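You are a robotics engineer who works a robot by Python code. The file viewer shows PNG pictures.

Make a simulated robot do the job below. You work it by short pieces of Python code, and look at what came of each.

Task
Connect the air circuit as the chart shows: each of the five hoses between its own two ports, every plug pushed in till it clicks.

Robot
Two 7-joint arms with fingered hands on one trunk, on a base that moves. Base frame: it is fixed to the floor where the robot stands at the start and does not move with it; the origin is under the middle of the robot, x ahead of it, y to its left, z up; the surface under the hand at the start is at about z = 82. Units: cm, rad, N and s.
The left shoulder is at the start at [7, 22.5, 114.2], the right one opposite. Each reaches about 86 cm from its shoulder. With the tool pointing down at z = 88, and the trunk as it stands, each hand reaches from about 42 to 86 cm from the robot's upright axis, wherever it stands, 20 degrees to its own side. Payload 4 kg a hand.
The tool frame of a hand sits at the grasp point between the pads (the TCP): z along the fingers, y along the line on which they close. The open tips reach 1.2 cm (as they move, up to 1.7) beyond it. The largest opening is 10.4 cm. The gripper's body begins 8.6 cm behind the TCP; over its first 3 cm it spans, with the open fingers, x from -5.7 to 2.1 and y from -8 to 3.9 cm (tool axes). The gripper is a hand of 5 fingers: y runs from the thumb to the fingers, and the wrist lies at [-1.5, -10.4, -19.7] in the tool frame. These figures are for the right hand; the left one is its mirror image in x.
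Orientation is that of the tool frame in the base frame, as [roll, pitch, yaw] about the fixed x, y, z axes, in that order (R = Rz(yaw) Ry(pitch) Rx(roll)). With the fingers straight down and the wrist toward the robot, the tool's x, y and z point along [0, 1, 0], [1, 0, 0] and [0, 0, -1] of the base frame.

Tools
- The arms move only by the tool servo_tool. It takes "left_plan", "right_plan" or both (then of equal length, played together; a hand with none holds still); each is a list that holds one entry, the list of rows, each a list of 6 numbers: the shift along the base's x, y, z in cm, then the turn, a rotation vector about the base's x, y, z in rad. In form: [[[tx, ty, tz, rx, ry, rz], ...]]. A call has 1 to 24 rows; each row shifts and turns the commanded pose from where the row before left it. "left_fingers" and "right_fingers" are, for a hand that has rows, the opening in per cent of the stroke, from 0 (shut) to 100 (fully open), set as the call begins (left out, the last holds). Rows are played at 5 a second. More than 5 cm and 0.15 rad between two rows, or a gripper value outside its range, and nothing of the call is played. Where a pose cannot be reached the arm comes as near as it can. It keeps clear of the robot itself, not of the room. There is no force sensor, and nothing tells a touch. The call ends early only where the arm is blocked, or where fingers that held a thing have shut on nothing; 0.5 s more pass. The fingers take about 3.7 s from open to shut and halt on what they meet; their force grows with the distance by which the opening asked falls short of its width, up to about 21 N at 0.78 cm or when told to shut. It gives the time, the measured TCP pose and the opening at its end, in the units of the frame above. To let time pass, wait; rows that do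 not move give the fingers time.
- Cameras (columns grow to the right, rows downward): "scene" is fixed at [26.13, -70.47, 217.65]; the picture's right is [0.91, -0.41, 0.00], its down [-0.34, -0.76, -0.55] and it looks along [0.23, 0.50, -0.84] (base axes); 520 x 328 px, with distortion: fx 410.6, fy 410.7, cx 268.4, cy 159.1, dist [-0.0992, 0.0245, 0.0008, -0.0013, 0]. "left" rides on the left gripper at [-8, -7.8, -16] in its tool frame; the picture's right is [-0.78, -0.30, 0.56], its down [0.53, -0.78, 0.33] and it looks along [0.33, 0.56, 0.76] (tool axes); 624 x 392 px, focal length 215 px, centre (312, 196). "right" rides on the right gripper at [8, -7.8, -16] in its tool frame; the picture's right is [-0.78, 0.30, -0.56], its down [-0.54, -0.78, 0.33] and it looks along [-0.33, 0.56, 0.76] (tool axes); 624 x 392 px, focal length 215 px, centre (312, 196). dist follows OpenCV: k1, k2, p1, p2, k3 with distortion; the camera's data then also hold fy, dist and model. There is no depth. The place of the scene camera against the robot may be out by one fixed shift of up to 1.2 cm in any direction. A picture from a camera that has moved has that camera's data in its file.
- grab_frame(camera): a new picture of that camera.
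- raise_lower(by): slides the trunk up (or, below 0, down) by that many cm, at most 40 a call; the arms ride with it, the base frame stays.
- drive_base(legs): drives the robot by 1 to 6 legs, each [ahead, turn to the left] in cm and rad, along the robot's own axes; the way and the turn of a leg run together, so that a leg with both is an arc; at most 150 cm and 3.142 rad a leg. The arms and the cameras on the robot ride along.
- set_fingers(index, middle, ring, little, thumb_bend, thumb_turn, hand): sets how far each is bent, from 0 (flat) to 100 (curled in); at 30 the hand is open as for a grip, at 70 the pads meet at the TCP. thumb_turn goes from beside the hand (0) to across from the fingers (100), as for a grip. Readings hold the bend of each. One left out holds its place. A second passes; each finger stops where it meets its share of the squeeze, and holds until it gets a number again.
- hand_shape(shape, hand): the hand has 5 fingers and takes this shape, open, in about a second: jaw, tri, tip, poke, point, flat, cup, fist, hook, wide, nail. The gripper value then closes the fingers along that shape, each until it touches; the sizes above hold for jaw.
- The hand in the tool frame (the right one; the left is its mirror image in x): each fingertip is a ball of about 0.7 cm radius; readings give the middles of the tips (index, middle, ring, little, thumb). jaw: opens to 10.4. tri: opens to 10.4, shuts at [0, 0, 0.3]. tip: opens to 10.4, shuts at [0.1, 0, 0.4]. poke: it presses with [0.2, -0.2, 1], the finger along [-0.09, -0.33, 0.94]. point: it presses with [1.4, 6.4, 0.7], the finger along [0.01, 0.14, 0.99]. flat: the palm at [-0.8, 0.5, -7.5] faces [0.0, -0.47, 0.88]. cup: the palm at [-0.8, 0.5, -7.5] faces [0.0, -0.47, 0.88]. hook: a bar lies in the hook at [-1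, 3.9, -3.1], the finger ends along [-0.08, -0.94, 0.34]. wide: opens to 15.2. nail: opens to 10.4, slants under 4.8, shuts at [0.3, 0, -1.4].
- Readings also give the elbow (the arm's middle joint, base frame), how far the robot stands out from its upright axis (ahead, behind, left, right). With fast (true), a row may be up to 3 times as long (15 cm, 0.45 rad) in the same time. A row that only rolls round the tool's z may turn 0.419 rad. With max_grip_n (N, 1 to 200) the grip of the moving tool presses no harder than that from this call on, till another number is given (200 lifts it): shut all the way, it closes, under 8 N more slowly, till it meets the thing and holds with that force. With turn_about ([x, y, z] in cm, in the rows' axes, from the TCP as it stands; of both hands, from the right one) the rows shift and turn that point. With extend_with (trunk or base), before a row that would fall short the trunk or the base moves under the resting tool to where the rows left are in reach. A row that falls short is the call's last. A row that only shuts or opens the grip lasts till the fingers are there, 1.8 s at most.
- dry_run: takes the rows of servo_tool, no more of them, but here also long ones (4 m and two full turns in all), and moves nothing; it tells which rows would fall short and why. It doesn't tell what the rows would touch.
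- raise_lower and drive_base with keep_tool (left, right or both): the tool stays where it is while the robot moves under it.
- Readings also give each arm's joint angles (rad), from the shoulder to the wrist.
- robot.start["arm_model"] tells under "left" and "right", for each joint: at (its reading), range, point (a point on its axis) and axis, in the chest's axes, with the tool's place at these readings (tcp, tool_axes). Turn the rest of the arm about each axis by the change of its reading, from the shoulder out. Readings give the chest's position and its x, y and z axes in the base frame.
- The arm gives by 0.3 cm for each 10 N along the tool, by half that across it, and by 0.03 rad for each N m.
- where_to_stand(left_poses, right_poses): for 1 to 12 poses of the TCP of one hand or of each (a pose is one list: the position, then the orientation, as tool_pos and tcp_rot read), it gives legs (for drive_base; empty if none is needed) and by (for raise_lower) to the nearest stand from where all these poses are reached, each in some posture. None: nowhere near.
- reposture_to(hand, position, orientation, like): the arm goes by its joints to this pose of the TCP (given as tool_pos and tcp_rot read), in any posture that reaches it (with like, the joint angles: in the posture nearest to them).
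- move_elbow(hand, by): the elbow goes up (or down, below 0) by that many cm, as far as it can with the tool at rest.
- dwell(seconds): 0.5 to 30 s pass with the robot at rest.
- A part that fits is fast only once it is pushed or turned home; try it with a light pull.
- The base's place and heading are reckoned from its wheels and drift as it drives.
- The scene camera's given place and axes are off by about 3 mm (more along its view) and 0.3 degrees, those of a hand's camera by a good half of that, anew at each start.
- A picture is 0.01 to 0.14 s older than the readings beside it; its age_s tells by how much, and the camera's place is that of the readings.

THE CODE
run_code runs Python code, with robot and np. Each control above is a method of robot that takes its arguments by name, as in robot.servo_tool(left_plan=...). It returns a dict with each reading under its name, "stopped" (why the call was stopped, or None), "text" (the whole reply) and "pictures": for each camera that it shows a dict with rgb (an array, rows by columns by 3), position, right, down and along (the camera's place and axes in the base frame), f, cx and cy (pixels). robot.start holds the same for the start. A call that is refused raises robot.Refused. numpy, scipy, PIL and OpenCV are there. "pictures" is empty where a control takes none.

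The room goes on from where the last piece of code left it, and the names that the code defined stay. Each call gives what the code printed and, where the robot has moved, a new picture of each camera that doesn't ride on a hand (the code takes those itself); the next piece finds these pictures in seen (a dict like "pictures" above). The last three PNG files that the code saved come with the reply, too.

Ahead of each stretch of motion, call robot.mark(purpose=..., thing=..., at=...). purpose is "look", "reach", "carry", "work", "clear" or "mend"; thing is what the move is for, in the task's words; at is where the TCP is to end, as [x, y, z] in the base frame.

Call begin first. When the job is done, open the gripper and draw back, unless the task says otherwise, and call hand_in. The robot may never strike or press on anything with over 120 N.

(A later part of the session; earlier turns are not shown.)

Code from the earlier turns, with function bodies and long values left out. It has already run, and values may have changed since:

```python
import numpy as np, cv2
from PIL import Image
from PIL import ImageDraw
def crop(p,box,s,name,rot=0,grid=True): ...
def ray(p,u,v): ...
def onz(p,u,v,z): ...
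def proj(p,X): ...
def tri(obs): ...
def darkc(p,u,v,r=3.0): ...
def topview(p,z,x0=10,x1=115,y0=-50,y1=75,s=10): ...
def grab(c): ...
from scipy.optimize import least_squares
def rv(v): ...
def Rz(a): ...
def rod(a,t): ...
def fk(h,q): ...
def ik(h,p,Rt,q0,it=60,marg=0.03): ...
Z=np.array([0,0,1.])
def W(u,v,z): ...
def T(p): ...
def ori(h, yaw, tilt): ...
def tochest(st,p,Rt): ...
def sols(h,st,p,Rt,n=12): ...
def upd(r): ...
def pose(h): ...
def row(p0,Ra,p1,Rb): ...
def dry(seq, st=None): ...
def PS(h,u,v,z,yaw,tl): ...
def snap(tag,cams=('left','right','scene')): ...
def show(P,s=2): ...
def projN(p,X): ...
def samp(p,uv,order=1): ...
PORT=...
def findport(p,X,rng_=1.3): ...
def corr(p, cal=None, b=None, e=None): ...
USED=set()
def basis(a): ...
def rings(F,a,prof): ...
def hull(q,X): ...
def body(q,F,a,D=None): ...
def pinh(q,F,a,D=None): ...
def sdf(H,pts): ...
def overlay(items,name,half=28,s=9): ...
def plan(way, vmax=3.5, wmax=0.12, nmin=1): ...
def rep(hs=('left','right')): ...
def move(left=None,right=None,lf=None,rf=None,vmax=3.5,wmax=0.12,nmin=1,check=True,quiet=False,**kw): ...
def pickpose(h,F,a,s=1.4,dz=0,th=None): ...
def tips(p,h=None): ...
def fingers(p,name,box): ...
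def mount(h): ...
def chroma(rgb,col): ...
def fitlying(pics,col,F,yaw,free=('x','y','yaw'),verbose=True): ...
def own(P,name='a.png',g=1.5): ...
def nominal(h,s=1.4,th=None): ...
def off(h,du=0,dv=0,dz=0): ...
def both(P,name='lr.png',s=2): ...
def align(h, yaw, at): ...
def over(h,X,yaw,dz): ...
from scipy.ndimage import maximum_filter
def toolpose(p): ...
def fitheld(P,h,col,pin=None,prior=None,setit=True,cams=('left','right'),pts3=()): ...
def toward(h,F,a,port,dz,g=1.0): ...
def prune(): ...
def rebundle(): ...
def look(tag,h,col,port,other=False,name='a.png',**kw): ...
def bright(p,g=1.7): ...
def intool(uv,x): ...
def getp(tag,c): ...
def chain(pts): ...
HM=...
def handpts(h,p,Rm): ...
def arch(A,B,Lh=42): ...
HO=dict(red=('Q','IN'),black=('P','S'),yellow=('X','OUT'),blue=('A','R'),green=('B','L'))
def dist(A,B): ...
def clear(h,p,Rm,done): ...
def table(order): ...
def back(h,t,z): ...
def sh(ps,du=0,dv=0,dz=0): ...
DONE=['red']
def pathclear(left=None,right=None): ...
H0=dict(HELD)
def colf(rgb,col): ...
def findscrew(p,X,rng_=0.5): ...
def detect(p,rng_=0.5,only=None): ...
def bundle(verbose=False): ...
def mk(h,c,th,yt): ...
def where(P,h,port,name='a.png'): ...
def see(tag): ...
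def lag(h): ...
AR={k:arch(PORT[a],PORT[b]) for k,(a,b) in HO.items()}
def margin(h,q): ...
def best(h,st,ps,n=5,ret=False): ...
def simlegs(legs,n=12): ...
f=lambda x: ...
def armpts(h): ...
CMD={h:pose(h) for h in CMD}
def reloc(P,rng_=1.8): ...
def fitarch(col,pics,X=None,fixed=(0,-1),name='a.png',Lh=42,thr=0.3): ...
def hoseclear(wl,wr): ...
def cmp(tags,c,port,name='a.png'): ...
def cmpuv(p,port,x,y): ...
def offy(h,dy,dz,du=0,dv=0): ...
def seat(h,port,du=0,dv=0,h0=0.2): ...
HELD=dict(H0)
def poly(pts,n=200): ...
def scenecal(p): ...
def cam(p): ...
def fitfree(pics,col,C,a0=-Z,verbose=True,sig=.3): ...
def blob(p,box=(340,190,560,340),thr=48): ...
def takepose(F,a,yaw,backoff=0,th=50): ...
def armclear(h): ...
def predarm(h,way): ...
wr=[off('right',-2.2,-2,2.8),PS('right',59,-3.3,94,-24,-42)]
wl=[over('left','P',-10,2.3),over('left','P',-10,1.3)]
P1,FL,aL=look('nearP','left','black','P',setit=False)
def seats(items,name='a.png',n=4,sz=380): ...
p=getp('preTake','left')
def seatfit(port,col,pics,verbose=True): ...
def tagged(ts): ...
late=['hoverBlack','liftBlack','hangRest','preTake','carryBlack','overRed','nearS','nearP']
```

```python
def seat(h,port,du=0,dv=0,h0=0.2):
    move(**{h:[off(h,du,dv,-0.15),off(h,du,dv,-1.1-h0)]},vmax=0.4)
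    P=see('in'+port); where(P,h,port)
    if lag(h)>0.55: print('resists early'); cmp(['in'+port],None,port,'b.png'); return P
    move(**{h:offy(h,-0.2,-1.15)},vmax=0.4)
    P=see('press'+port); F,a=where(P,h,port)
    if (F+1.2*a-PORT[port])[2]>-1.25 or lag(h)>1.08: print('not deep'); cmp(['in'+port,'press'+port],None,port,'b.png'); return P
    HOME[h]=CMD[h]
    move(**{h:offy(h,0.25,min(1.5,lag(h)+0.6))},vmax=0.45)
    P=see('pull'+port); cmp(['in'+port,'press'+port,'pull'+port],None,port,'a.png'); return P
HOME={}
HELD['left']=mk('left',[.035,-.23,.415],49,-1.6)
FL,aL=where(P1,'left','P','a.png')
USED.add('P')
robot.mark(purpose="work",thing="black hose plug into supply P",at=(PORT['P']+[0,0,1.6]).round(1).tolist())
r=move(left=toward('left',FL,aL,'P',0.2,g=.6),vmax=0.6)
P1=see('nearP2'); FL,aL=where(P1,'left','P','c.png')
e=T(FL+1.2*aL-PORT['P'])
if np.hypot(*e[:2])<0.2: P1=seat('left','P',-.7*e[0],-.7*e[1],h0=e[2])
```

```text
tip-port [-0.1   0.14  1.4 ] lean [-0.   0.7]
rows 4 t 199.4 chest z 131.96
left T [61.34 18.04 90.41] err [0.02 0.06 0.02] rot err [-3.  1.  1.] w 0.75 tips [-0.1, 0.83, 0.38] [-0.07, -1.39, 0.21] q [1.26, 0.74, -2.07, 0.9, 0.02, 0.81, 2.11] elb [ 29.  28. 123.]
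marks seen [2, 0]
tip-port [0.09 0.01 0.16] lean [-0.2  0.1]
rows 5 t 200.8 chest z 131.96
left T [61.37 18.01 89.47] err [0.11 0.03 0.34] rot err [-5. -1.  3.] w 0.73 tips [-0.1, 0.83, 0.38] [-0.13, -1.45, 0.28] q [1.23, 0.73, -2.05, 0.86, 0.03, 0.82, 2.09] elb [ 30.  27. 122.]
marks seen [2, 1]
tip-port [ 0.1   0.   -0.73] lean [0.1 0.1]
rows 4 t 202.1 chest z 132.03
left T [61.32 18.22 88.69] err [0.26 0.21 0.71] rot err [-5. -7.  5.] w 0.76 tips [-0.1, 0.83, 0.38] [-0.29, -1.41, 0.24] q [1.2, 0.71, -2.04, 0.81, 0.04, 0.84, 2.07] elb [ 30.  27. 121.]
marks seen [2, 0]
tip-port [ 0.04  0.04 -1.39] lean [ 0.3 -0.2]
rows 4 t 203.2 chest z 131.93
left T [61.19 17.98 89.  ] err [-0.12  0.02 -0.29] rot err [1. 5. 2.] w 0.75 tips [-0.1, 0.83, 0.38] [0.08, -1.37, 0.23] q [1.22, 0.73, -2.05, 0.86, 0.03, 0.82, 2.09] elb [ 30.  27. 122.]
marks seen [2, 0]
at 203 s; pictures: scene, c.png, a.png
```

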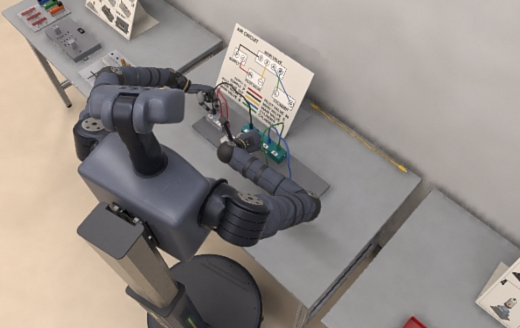

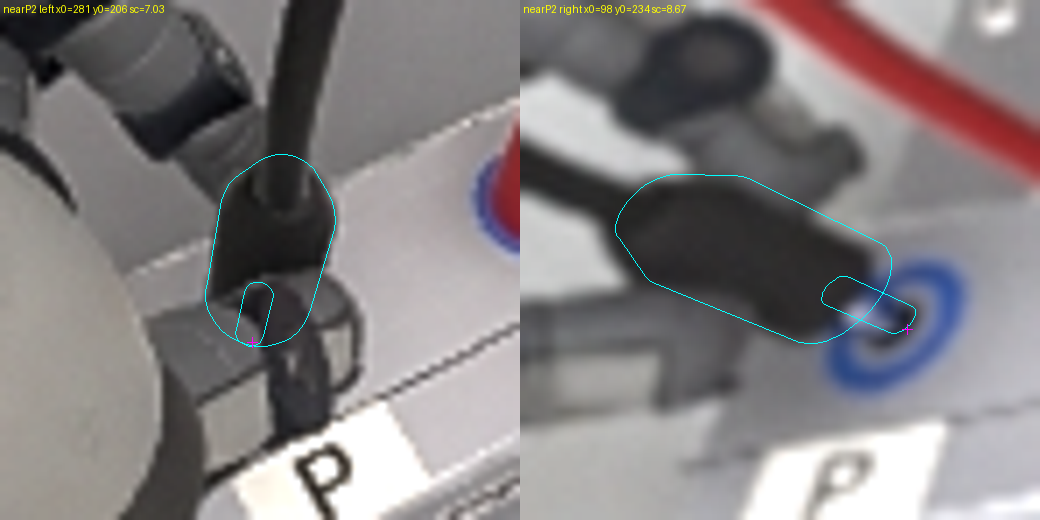

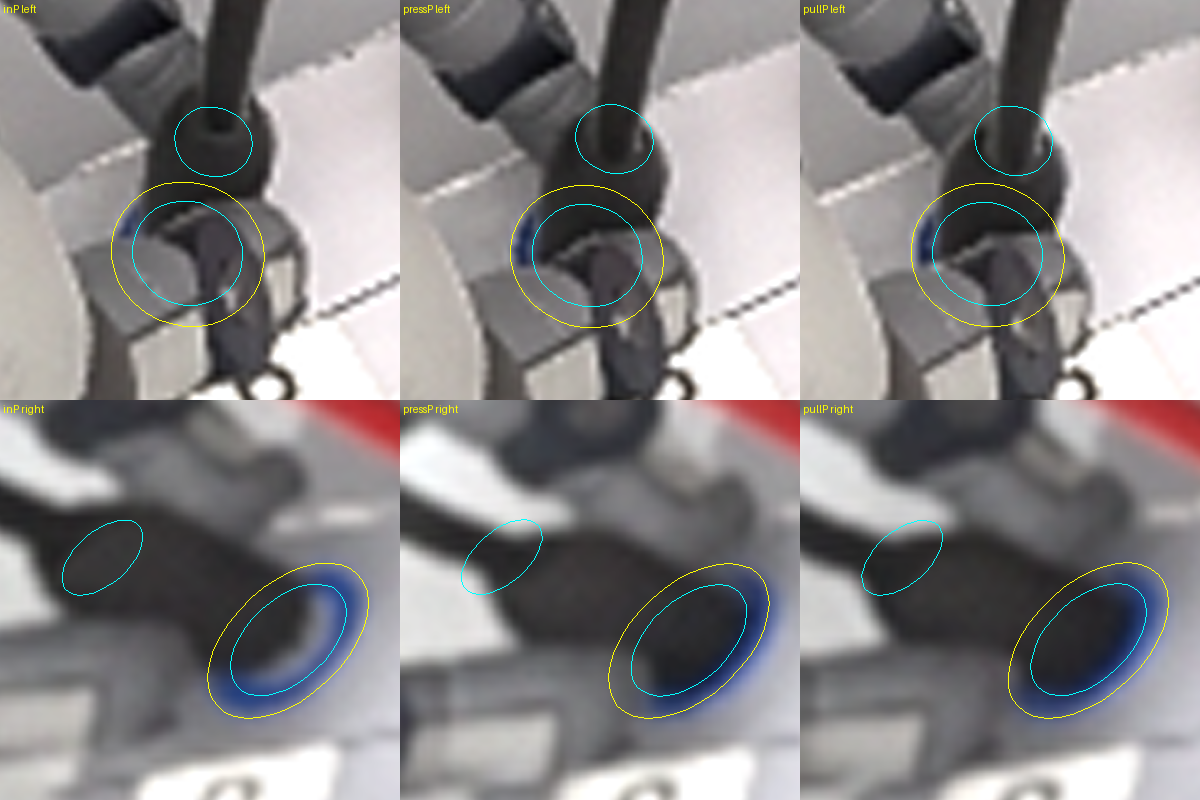

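```python
import inspect
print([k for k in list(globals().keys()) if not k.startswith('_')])
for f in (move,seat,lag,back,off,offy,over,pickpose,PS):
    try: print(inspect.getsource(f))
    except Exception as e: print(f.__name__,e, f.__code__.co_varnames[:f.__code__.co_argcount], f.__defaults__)
print(HOME['left'],CMD['left'])
print(lag('left'))
```

```text
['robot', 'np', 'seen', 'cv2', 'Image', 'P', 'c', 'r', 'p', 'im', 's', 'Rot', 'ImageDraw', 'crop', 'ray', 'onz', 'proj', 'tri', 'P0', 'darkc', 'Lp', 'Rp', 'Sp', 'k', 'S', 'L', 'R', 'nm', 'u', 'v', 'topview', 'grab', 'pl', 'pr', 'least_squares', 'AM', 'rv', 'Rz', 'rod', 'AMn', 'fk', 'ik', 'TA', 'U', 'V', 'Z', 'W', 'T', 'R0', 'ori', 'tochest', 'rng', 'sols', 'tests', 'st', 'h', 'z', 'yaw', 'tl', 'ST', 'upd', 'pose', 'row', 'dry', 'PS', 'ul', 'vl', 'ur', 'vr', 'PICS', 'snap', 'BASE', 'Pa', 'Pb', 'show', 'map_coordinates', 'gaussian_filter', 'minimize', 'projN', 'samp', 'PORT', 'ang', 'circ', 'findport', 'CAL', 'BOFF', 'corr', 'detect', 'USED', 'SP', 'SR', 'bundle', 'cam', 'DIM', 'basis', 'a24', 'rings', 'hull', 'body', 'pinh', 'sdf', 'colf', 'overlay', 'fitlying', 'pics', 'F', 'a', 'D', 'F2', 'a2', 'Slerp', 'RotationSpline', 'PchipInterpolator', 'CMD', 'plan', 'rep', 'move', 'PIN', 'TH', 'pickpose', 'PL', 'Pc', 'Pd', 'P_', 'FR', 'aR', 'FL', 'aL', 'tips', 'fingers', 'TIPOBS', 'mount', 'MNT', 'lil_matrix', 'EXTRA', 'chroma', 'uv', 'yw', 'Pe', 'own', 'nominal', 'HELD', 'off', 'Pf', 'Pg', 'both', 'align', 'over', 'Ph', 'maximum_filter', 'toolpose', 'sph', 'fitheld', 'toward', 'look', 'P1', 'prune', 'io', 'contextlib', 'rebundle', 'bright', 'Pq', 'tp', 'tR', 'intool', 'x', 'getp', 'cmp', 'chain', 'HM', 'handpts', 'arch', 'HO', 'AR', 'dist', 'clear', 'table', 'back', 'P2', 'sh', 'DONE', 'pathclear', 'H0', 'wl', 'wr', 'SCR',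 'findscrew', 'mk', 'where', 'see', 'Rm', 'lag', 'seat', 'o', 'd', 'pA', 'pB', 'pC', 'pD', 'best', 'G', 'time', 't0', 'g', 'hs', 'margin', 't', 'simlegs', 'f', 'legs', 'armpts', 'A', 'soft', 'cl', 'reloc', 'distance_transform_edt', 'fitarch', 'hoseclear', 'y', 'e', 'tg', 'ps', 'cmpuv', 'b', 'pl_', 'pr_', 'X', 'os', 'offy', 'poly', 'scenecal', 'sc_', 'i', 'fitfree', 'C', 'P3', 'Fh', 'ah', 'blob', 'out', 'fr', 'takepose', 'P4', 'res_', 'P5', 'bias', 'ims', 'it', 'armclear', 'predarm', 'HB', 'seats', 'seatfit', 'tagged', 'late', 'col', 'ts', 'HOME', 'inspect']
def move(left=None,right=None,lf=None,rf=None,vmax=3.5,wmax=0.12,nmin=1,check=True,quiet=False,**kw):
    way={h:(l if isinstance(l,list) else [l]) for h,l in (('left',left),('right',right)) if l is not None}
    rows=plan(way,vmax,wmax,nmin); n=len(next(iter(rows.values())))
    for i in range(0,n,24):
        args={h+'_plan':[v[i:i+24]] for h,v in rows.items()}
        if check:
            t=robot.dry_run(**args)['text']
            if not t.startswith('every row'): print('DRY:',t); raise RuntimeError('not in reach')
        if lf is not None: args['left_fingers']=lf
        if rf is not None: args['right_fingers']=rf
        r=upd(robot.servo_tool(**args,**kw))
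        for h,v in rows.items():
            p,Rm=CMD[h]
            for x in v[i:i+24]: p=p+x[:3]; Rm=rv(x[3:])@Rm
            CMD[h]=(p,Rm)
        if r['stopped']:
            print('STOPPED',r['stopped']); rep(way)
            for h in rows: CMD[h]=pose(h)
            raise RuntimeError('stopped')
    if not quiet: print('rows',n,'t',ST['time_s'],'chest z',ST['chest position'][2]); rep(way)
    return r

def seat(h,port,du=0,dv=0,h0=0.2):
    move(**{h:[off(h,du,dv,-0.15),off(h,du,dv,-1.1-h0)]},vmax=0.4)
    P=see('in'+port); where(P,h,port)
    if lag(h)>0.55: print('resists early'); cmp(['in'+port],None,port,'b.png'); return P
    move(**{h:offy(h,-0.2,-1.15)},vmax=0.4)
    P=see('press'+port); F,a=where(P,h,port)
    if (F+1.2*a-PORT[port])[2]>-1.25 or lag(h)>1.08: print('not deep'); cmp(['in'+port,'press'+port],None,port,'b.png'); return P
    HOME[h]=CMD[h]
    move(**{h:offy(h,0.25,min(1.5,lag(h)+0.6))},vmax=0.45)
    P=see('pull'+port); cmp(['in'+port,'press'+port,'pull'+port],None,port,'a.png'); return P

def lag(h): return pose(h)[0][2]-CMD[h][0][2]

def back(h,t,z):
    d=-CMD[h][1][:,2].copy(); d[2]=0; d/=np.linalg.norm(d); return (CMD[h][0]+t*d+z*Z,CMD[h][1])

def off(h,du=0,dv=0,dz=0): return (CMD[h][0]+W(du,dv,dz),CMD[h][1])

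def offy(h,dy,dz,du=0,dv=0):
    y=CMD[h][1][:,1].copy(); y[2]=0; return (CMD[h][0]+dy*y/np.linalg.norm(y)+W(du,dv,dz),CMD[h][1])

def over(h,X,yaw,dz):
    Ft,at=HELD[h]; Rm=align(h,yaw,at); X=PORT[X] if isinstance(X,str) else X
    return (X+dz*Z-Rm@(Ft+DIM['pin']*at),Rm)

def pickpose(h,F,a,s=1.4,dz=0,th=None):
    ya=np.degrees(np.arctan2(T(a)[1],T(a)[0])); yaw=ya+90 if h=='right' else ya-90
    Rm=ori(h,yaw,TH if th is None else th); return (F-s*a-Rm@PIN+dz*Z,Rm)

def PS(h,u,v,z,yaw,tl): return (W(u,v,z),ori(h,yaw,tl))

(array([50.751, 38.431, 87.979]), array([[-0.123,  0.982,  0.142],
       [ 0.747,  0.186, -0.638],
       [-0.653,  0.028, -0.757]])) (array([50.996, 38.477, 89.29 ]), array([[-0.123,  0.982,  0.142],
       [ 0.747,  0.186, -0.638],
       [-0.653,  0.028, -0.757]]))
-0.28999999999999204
at 203 s; pictures: none, as the robot has not moved
```

```python
robot.mark(purpose="work",thing="black hose plug in port P",at=HOME['left'][0].round(1).tolist())
move(left=HOME['left'],vmax=.45)
P=see('push2P'); where(P,'left','P'); print(lag('left'))
cmp(['inP','pressP','pullP','push2P'],None,'P','a.png')
```

```text
rows 4 t 204.3 chest z 131.95
left T [61.24 18.1  88.75] err [0.18 0.09 0.77] rot err [-9. -6.  4.] w 0.76 tips [-0.1, 0.83, 0.38] [-0.04, -1.37, 0.23] q [1.2, 0.71, -2.03, 0.82, 0.04, 0.84, 2.07] elb [ 30.  27. 122.]
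marks seen [2, 0]
tip-port [ 0.04  0.   -1.4 ] lean [ 0.4 -0.2]
0.7710742958398384
at 204 s; pictures: scene, a.png
```

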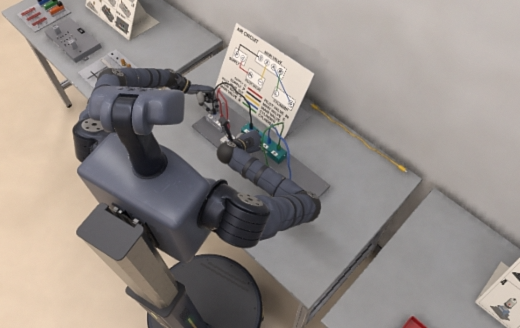

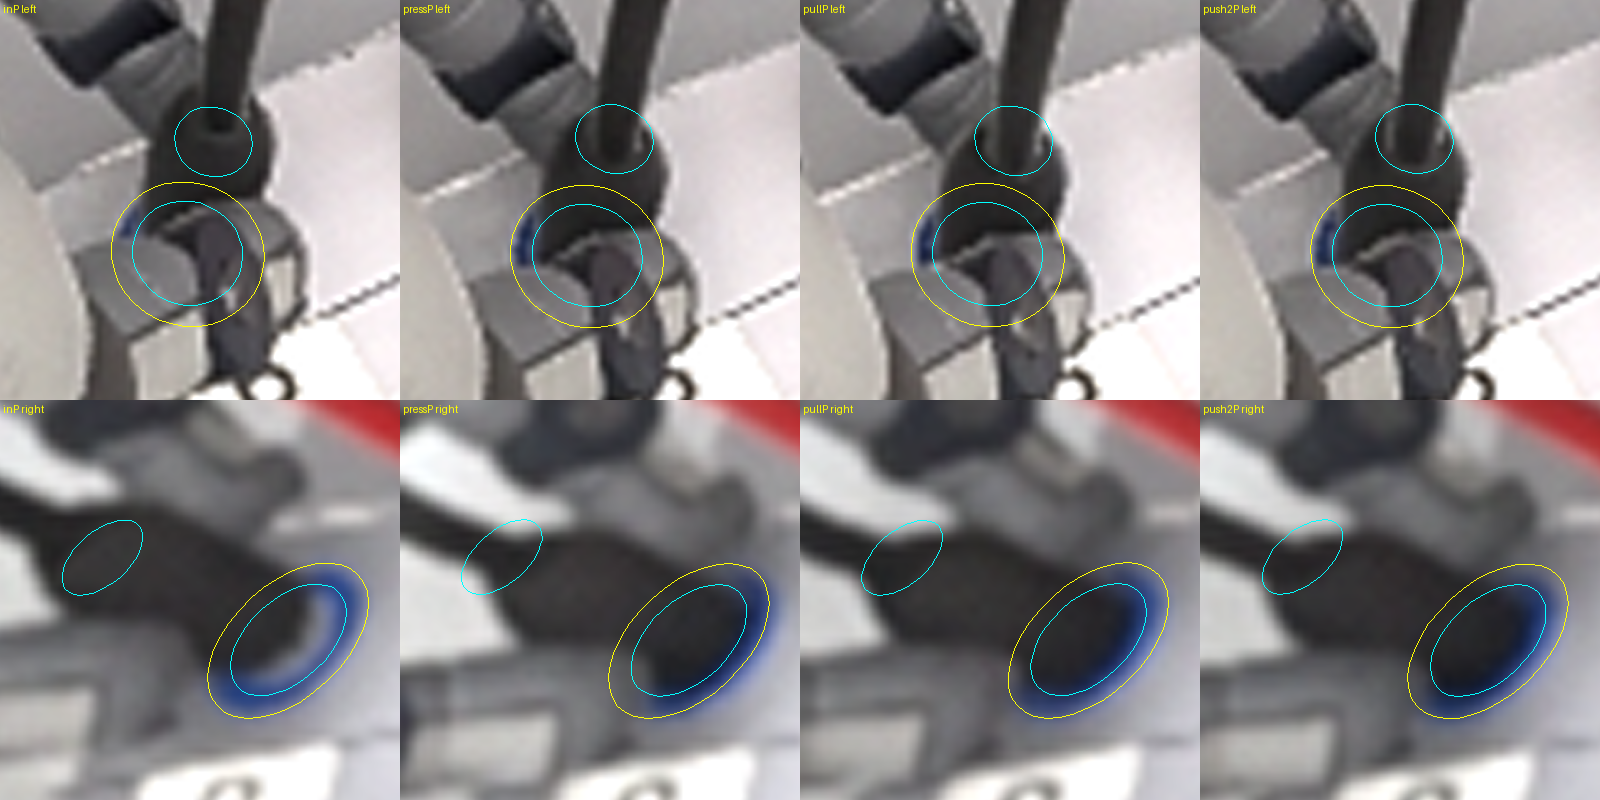

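```python
robot.mark(purpose="clear",thing="black hose plug in port P",at=offy('left',0.15,0.6)[0].round(1).tolist())
move(left=offy('left',0.15,0.6),lf=30,vmax=.3,nmin=3)
P=see('relP')
cmp(['pressP','pullP','push2P','relP'],None,'P','a.png')
both(P)
seats([(P['right'],'S'),(P['right'],'IN'),(P['left'],'S'),(P['left'],'IN'),(P['right'],'Q'),(P['right'],'P'),(P['left'],'Q'),(P['left'],'P')],'b.png')
```

```text
rows 4 t 205.5 chest z 131.95
left T [61.1  18.11 88.57] err [-0.11  0.13 -0.01] rot err [-1.  0.  2.] w 3.36 tips [-0.02, 2.29, 0.32] [-0.02, -2.49, 0.29] q [1.21, 0.72, -2.04, 0.83, 0.03, 0.83, 2.08] elb [ 30.  27. 122.]
marks seen [2, 0]
at 205 s; pictures: scene, a.png, lr.png, b.png
```

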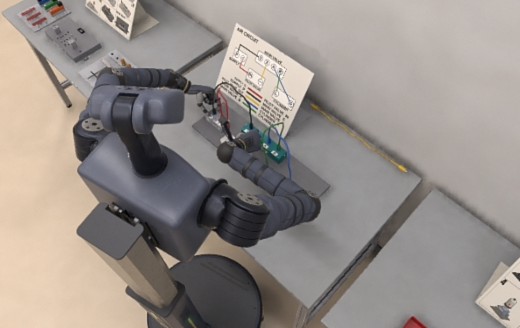

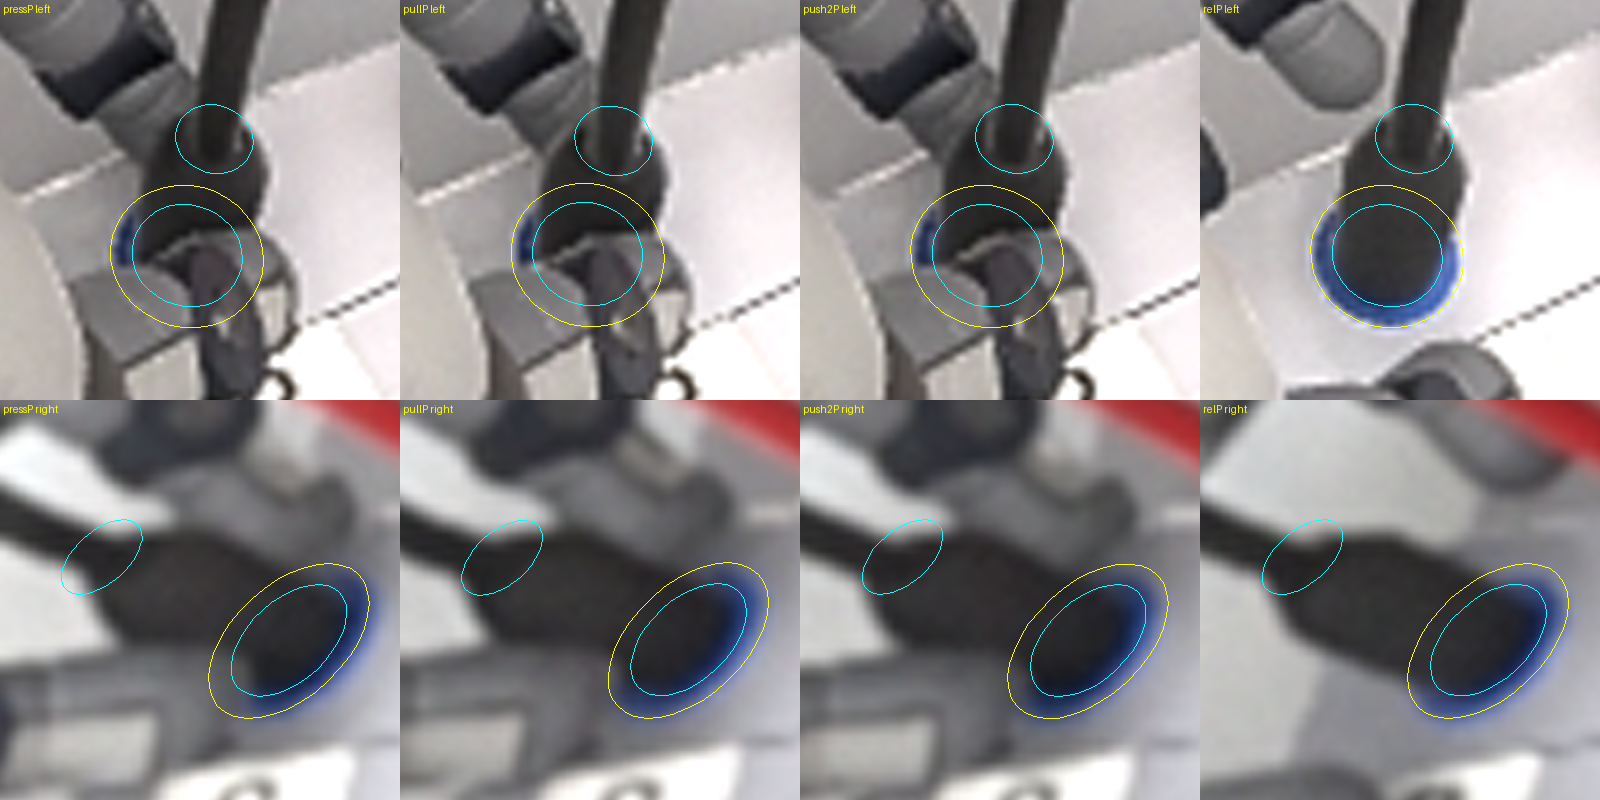

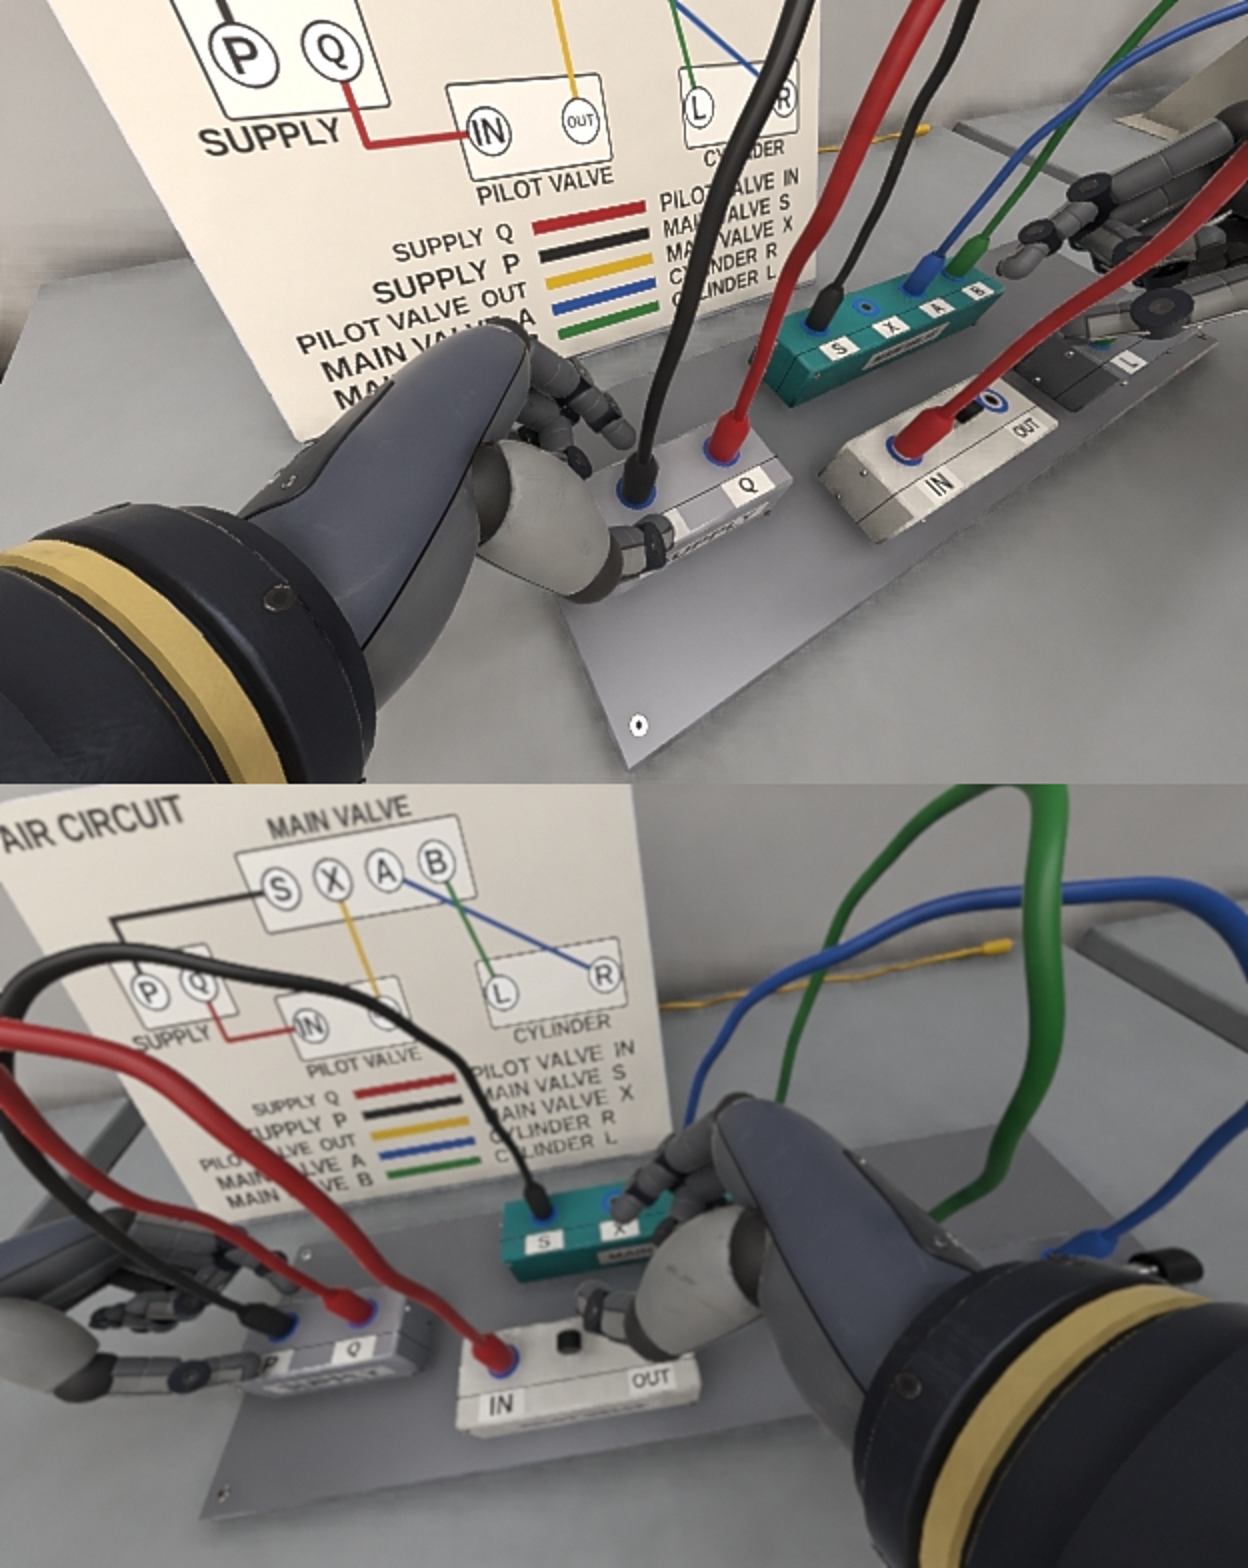

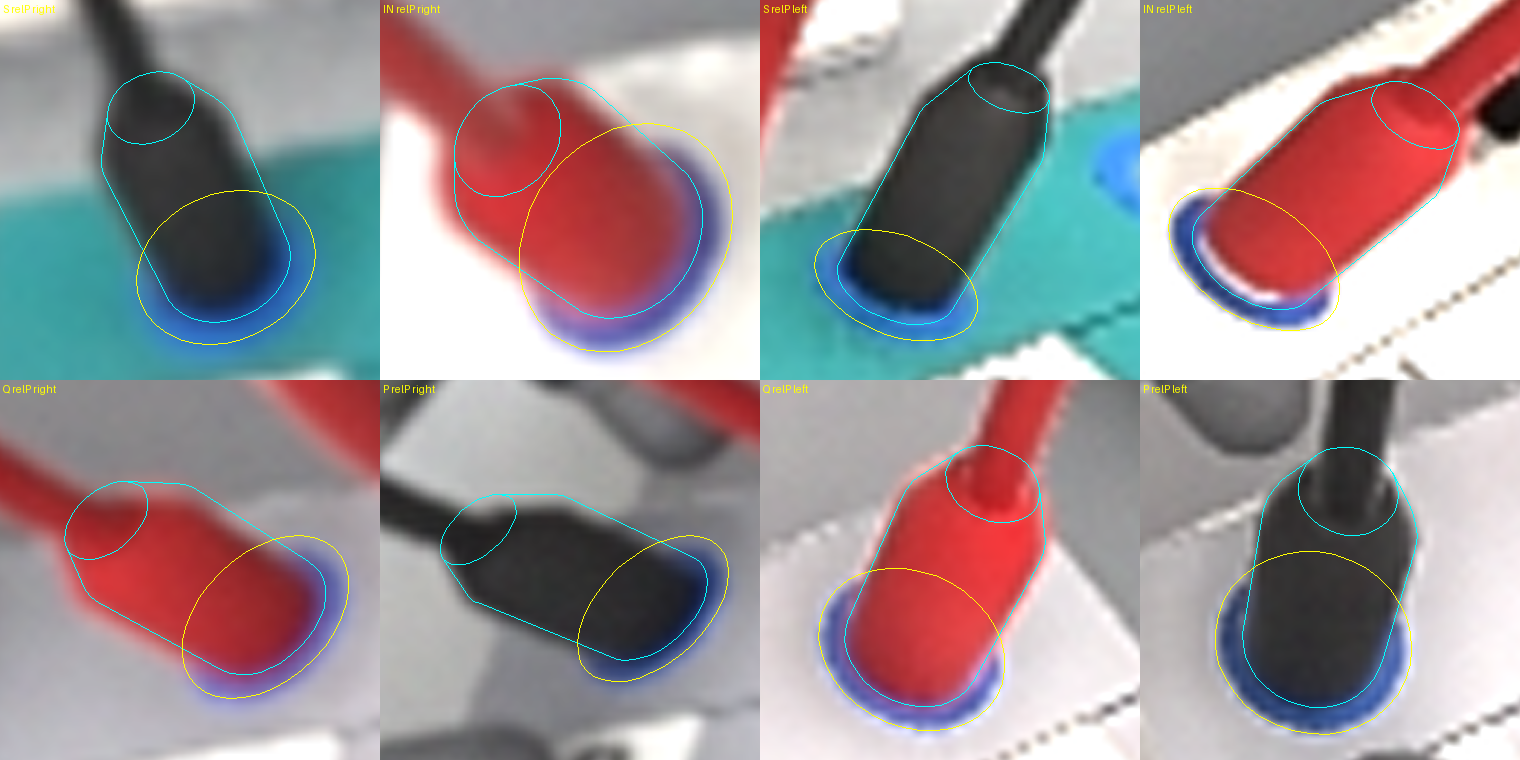

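```python
HELD['left']=H0['left']; HELD['right']=H0['right']
AR['black']=fitarch('black',[P['right'],P['left']],name='c.png')
AR['red']=fitarch('red',[P['right'],P['left']],name='a.png')
print(T(AR['black'][::3].T).T.round(1) if False else np.array([T(x) for x in AR['black'][::3]]).round(1))
def clr(h,p,Rm,skip):
    Hh=handpts(h,p,Rm); cols=['red','blue','green','black']+(['yellow'] if 'yellow' in DONE else [])
    hard=[np.r_[W(57,-.2,z),.6] for z in (87.8,88.6)]+[np.r_[PORT[k]+z*Z,.73] for c in cols for k in HO[c] if k!=skip for z in (.7,1.5,2.3)]
    soft=np.concatenate([np.c_[AR[c],np.full(len(AR[c]),.3)] for c in cols])
    if skip: soft=soft[np.linalg.norm(soft[:,:3]-PORT[skip]-3*Z,axis=1)>2.5]
    return round(dist(Hh,np.array(hard)),1),round(dist(Hh,soft),1),clear(h,p,Rm,['blue'])[0]
for h,port,yaws in (('right','S',(-45,-38,-31,-24)),('right','IN',(-60,-50,-40)),('left','IN',(0,15,30,45)),('left','L',(30,45,60)),('right','B',(-70,-20,-10,0,20,40,57)),('left','B',(20,40,50,60,70,80))):
    for y in yaws:
        ps=over(h,port,y,-1.1); print(h,port,y,clr(h,*ps,port),dry({h:[ps]})[:90])
```

```text
[[ 61.1  17.9  90.2]
 [ 61.   17.9  94.7]
 [ 61.4  17.3  99.1]
 [ 62.   15.6 103.2]
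 [ 63.   12.5 106.3]
 [ 64.2   8.4 106.7]
 [ 65.5   4.8 104.4]
 [ 66.5   2.6 100.7]
 [ 66.5   1.8  96.3]
 [ 66.3   1.5  91.8]]
right S -45 (np.float64(3.4), np.float64(-0.7), np.float64(3.7)) every row is in reach
right fingertips at the last pose, as now bent (base frame): [[63.5,
right S -38 (np.float64(3.1), np.float64(0.3), np.float64(3.1)) every row is in reach
right fingertips at the last pose, as now bent (base frame): [[63.6,
right S -31 (np.float64(2.4), np.float64(1.0), np.float64(2.4)) every row is in reach
right fingertips at the last pose, as now bent (base frame): [[63.7,
right S -24 (np.float64(1.6), np.float64(0.3), np.float64(1.6)) every row is in reach
right fingertips at the last pose, as now bent (base frame): [[63.7,
right IN -60 (np.float64(0.5), np.float64(2.6), np.float64(0.7)) right hand would fall short: row 1 (row 1: the arm would meet the robot's body; short by 1
right IN -50 (np.float64(0.7), np.float64(2.6), np.float64(0.8)) every row is in reach
right fingertips at the last pose, as now bent (base frame): [[53.8,
right IN -40 (np.float64(0.7), np.float64(2.6), np.float64(0.6)) every row is in reach
right fingertips at the last pose, as now bent (base frame): [[54.0,
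left IN 0 (np.float64(1.5), np.float64(0.4), np.float64(3.1)) every row is in reach
left fingertips at the last pose, as now bent (base frame): [[54.1, 
left IN 15 (np.float64(2.8), np.float64(2.1), np.float64(2.7)) every row is in reach
left fingertips at the last pose, as now bent (base frame): [[53.8, 
left IN 30 (np.float64(2.3), np.float64(2.7), np.float64(2.2)) every row is in reach
left fingertips at the last pose, as now bent (base frame): [[53.4, 
left IN 45 (np.float64(1.8), np.float64(2.7), np.float64(1.7)) every row is in reach
left fingertips at the last pose, as now bent (base frame): [[52.9, 
left L 30 (np.float64(6.1), np.float64(2.4), np.float64(6.7)) left hand would fall short: row 1 (row 1: the arm would meet the other arm; short by 4.0 c
left L 45 (np.float64(6.6), np.float64(2.4), np.float64(8.2)) left hand would fall short: row 1 (row 1: the arm would meet the other arm; short by 6.1 c
left L 60 (np.float64(7.0), np.float64(2.4), np.float64(8.0)) left hand would fall short: row 1 (row 1: the arm would meet the other arm; short by 7.9 c
right B -70 (np.float64(1.3), np.float64(-1.0), np.float64(1.8)) every row is in reach
right fingertips at the last pose, as now bent (base frame): [[68.4,
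right B -20 (np.float64(3.3), np.float64(-0.5), np.float64(3.3)) every row is in reach
right fingertips at the last pose, as now bent (base frame): [[69.3,
right B -10 (np.float64(3.7), np.float64(-0.4), np.float64(3.7)) every row is in reach
right fingertips at the last pose, as now bent (base frame): [[69.2,
right B 0 (np.float64(4.0), np.float64(-2.8), np.float64(4.0)) every row is in reach
right fingertips at the last pose, as now bent (base frame): [[69.2,
right B 20 (np.float64(3.4), np.float64(-1.0), np.float64(3.4)) every row is in reach
right fingertips at the last pose, as now bent (base frame): [[68.8,
right B 40 (np.float64(2.7), np.float64(1.1), np.float64(2.7)) every row is in reach
right fingertips at the last pose, as now bent (base frame): [[68.2,
right B 57 (np.float64(2.2), np.float64(2.6), np.float64(2.2)) every row is in reach
right fingertips at the last pose, as now bent (base frame): [[67.6,
left B 20 (np.float64(-1.1), np.float64(-1.1), np.float64(-1.1)) left hand would fall short: row 1 (row 1: the arm would meet the other arm; short by 3.4 c
left B 40 (np.float64(0.3), np.float64(-1.2), np.float64(0.3)) left hand would fall short: row 1 (row 1: the arm would meet the other arm; short by 6.0 c
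left B 50 (np.float64(0.6), np.float64(-0.5), np.float64(0.6)) left hand would fall short: row 1 (row 1: the arm would meet the other arm; short by 7.0 c
left B 60 (np.float64(0.9), np.float64(-0.9), np.float64(0.9)) left hand would fall short: row 1 (row 1: the arm would meet the other arm; short by 7.8 c
left B 70 (np.float64(0.8), np.float64(-2.3), np.float64(0.8)) left hand would fall short: row 1 (row 1: the arm would meet the other arm; short by 8.7 c
left B 80 (np.float64(0.9), np.float64(-1.7), np.float64(0.9)) left hand would fall short: row 1 (row 1: the arm would meet the other arm; short by 9.9 c
at 205 s; pictures: scene, c.png, a.png
```

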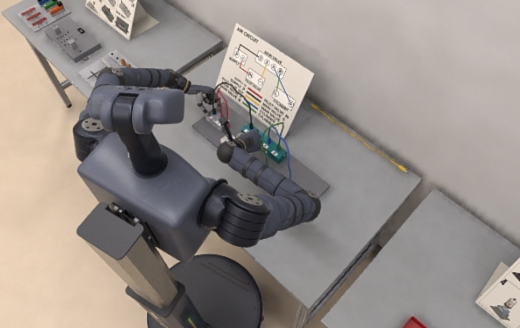

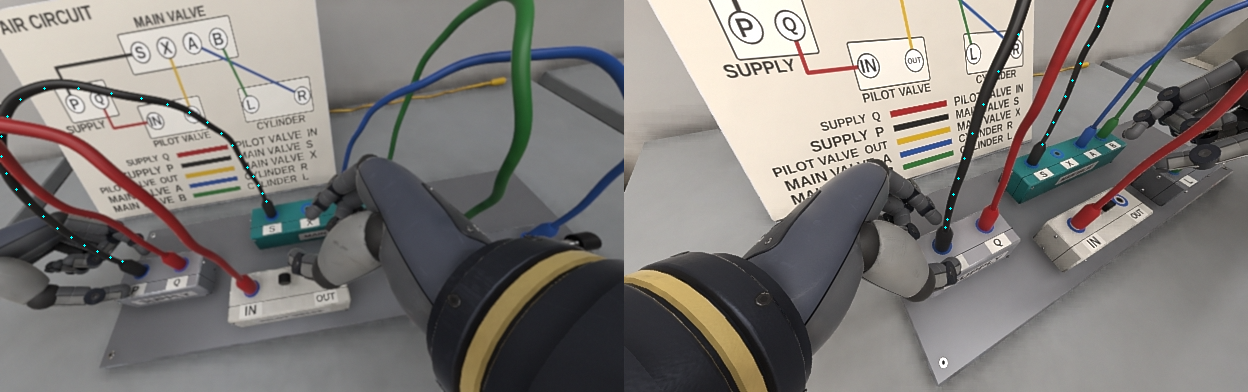

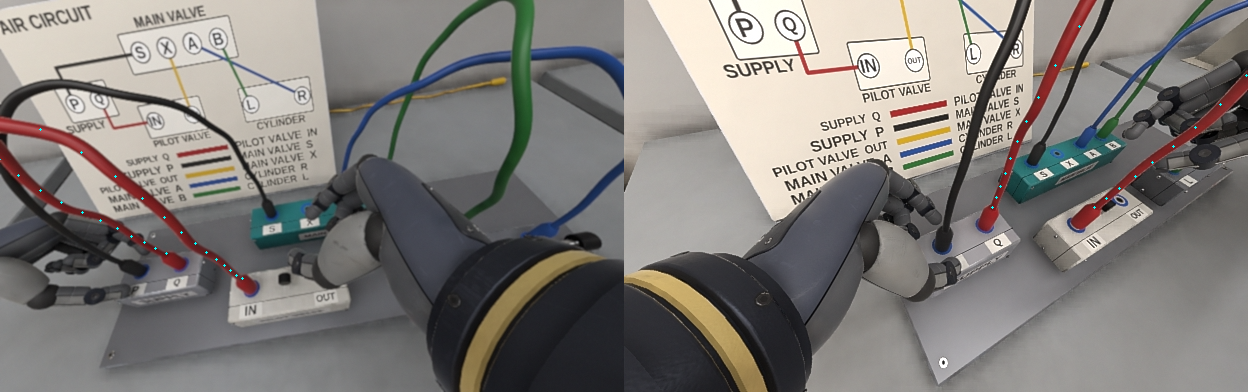

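```python
def bk(ps,t,z):
    d=-ps[1][:,2].copy(); d[2]=0; d/=np.linalg.norm(d); return (ps[0]+t*d+z*Z,ps[1])
def pclr(left=None,right=None,skip={}):
    way={h:(l if isinstance(l,list) else [l]) for h,l in (('left',left),('right',right)) if l is not None}
    rows=plan(way,2,0.08); cur=dict(CMD); out={h:[] for h in rows}; hh=[]
    for i in range(len(next(iter(rows.values())))):
        for h,v in rows.items():
            cur[h]=(cur[h][0]+v[i][:3],rv(v[i][3:])@cur[h][1]); out[h].append(clr(h,*cur[h],skip.get(h)))
        hh.append(dist(handpts('left',*cur['left']),handpts('right',*cur['right'])))
    for h in out:
        A=np.array(out[h]); print(h,'hard',np.minimum(A[:,0],A[:,2]).tolist(),'\n   soft',A[:,1].tolist())
    print('hand-hand',np.round(hh,1).tolist())
pI=over('left','IN',20,-0.95); pS=over('right','S',-31,-1.05)
wl=[back('left',3.5,2),PS('left',54,17,91,5,-39),bk(pI,4,1.2),pI]
wr=[off('right',0.3,0.2,-0.2),off('right',1.5,0.8,-1),bk(pS,3,2),pS]
pclr(wl,wr,{'left':'IN','right':'S'}); print(dry({'left':wl,'right':wr})); print([T(w[0]).round(1) for w in wl],[T(w[0]).round(1) for w in wr])
print(HM.round(1)[:30])
```

```text
left hard [0.4, 1.9, 2.4, 1.6, 1.1, 2.1, 3.3, 3.9, 4.1, 3.5, 3.2, 3.5, 4.0, 3.5, 2.5] 
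   soft [1.3, 2.3, 2.7, 1.9, 1.3, 2.0, 2.9, 3.2, 3.4, 3.4, 2.7, 2.8, 2.9, 2.7, 2.7]
right hard [4.2, 4.1, 4.0, 3.8, 3.7, 3.6, 3.4, 3.4, 3.5, 3.9, 3.7, 3.1, 2.8, 2.6, 2.4] 
   soft [1.7, 1.8, 1.9, 2.1, 2.2, 2.4, 2.6, 2.8, 2.7, 2.0, 1.5, 1.1, 0.9, 1.0, 1.0]
hand-hand [20.7, 22.2, 22.4, 21.7, 20.5, 19.1, 17.8, 16.4, 14.8, 13.0, 11.1, 9.2, 7.0, 4.7, 3.7]
every row is in reach
left fingertips at the last pose, as now bent (base frame): [[53.7, 25.2, 88.9], [49.0, 26.7, 92.6], [47.6, 27.7, 92.2], [46.7, 28.6, 92.0], [50.0, 22.1, 89.0]]
right fingertips at the last pose, as now bent (base frame): [[63.7, 24.3, 88.7], [60.3, 20.9, 92.2], [59.7, 19.3, 91.8], [59.4, 18.0, 91.6], [59.1, 25.1, 88.8]]
[array([61.7, 21.4, 90.6]), array([54., 17., 91.]), array([55.5,  7.9, 90.4]), array([56.9,  4.1, 89.2])] [array([59.3, -3.1, 93.8]), array([60.5, -2.5, 93. ]), array([64.5, -1.3, 91. ]), array([66. ,  1.2, 89. ])]
[[  0.    1.9   0.4   0.8]
 [  0.1   2.4  -1.1   0.9]
 [  0.1   2.4  -1.1   0.9]
 [  0.3   3.   -3.4   1. ]
 [  0.3   3.   -3.4   1. ]
 [  0.4   3.   -4.6   1.1]
 [  0.6   3.   -5.8   1.2]
 [  0.8   2.9  -6.9   1.2]
 [  0.9   2.9  -8.1   1.3]
 [  0.9   2.9  -8.1   1.3]
 [  0.9   2.1  -8.5   1.3]
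 [  0.8   1.3  -9.    1.4]
 [  0.8   0.4  -9.4   1.4]
 [  0.7  -0.4  -9.8   1.4]
 [  0.7  -1.2 -10.3   1.5]
 [  0.6  -2.  -10.7   1.5]
 [  0.6  -2.9 -11.1   1.5]
 [  0.5  -3.7 -11.6   1.6]
 [  0.5  -4.5 -12.    1.6]
 [ -0.9  -0.2  -5.8   0.8]
 [ -1.   -0.6  -4.    0.9]
 [ -1.   -0.6  -4.    0.9]
 [ -1.    0.5  -3.5   1. ]
 [ -1.    1.7  -3.    1. ]
 [ -1.    1.7  -3.    1. ]
 [ -1.1   2.   -4.    1.1]
 [ -1.1   2.2  -5.    1.1]
 [ -1.1   2.5  -6.    1.2]
 [ -1.1   2.7  -7.    1.2]
 [ -1.1   3.   -8.    1.3]]
at 205 s; pictures: scene
```

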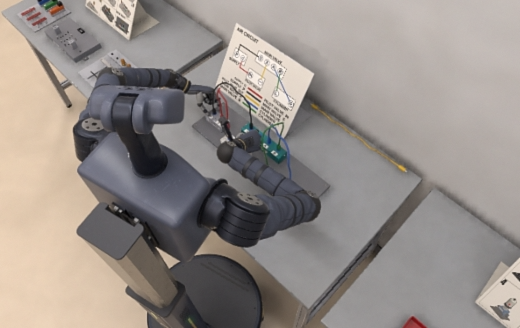

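```python
wl=[back('left',4,2),PS('left',54.5,18,91,5,-39),bk(pI,4,1.2),pI]
pclr(wl,wr,{'left':'IN','right':'S'})
robot.mark(purpose="mend",thing="red plug in IN and black plug in S, standing proud after the test pull",at=pI[0].round(1).tolist())
move(left=wl,right=wr,vmax=2.6)
P=see('reI'); where(P,'left','IN','a.png'); where(P,'right','S','b.png'); own(P,'c.png',g=2.0)
```

```text
left hard [0.4, 2.1, 2.9, 2.2, 1.5, 2.2, 3.2, 3.5, 3.9, 3.3, 3.0, 3.4, 4.0, 3.5, 2.5] 
   soft [1.3, 2.6, 3.2, 2.5, 1.8, 2.3, 3.0, 2.9, 3.0, 3.2, 2.6, 2.7, 2.9, 2.7, 2.7]
right hard [4.2, 4.1, 4.0, 3.9, 3.7, 3.5, 3.4, 3.4, 3.6, 3.9, 3.7, 3.2, 2.8, 2.6, 2.4] 
   soft [1.7, 1.8, 1.9, 2.1, 2.2, 2.4, 2.6, 2.9, 2.6, 2.0, 1.5, 1.1, 0.9, 1.0, 1.0]
hand-hand [20.8, 22.5, 23.0, 22.3, 21.1, 19.7, 18.4, 16.8, 15.1, 13.2, 11.3, 9.3, 7.1, 4.7, 3.7]
rows 12 t 208.5 chest z 132.07
left T [56.79  4.2  89.24] err [-0.07  0.06  0.03] rot err [1. 3. 1.] w 3.34 tips [-0.02, 2.29, 0.32] [0.06, -2.4, 0.29] q [0.95, 0.93, -1.7, 1.78, 0.04, -0.37, 2.14] elb [ 22.  30. 119.]
right T [65.97  1.   89.26] err [-0.07 -0.23  0.21] rot err [-5. -1. -1.] w 3.21 tips [0.03, 2.35, 0.41] [0.06, -2.32, 0.3] q [0.77, 0.05, -1.4, 1.3, -0.14, -1.32, 2.44] elb [ 46. -36. 108.]
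marks seen [2, 2]
tip-port [-0.02  0.09 -0.89] lean [-0.3  0.1]
tip-port [-0.11 -0.22 -0.89] lean [ 0.  -0.2]
at 208 s; pictures: scene, a.png, b.png, c.png
```

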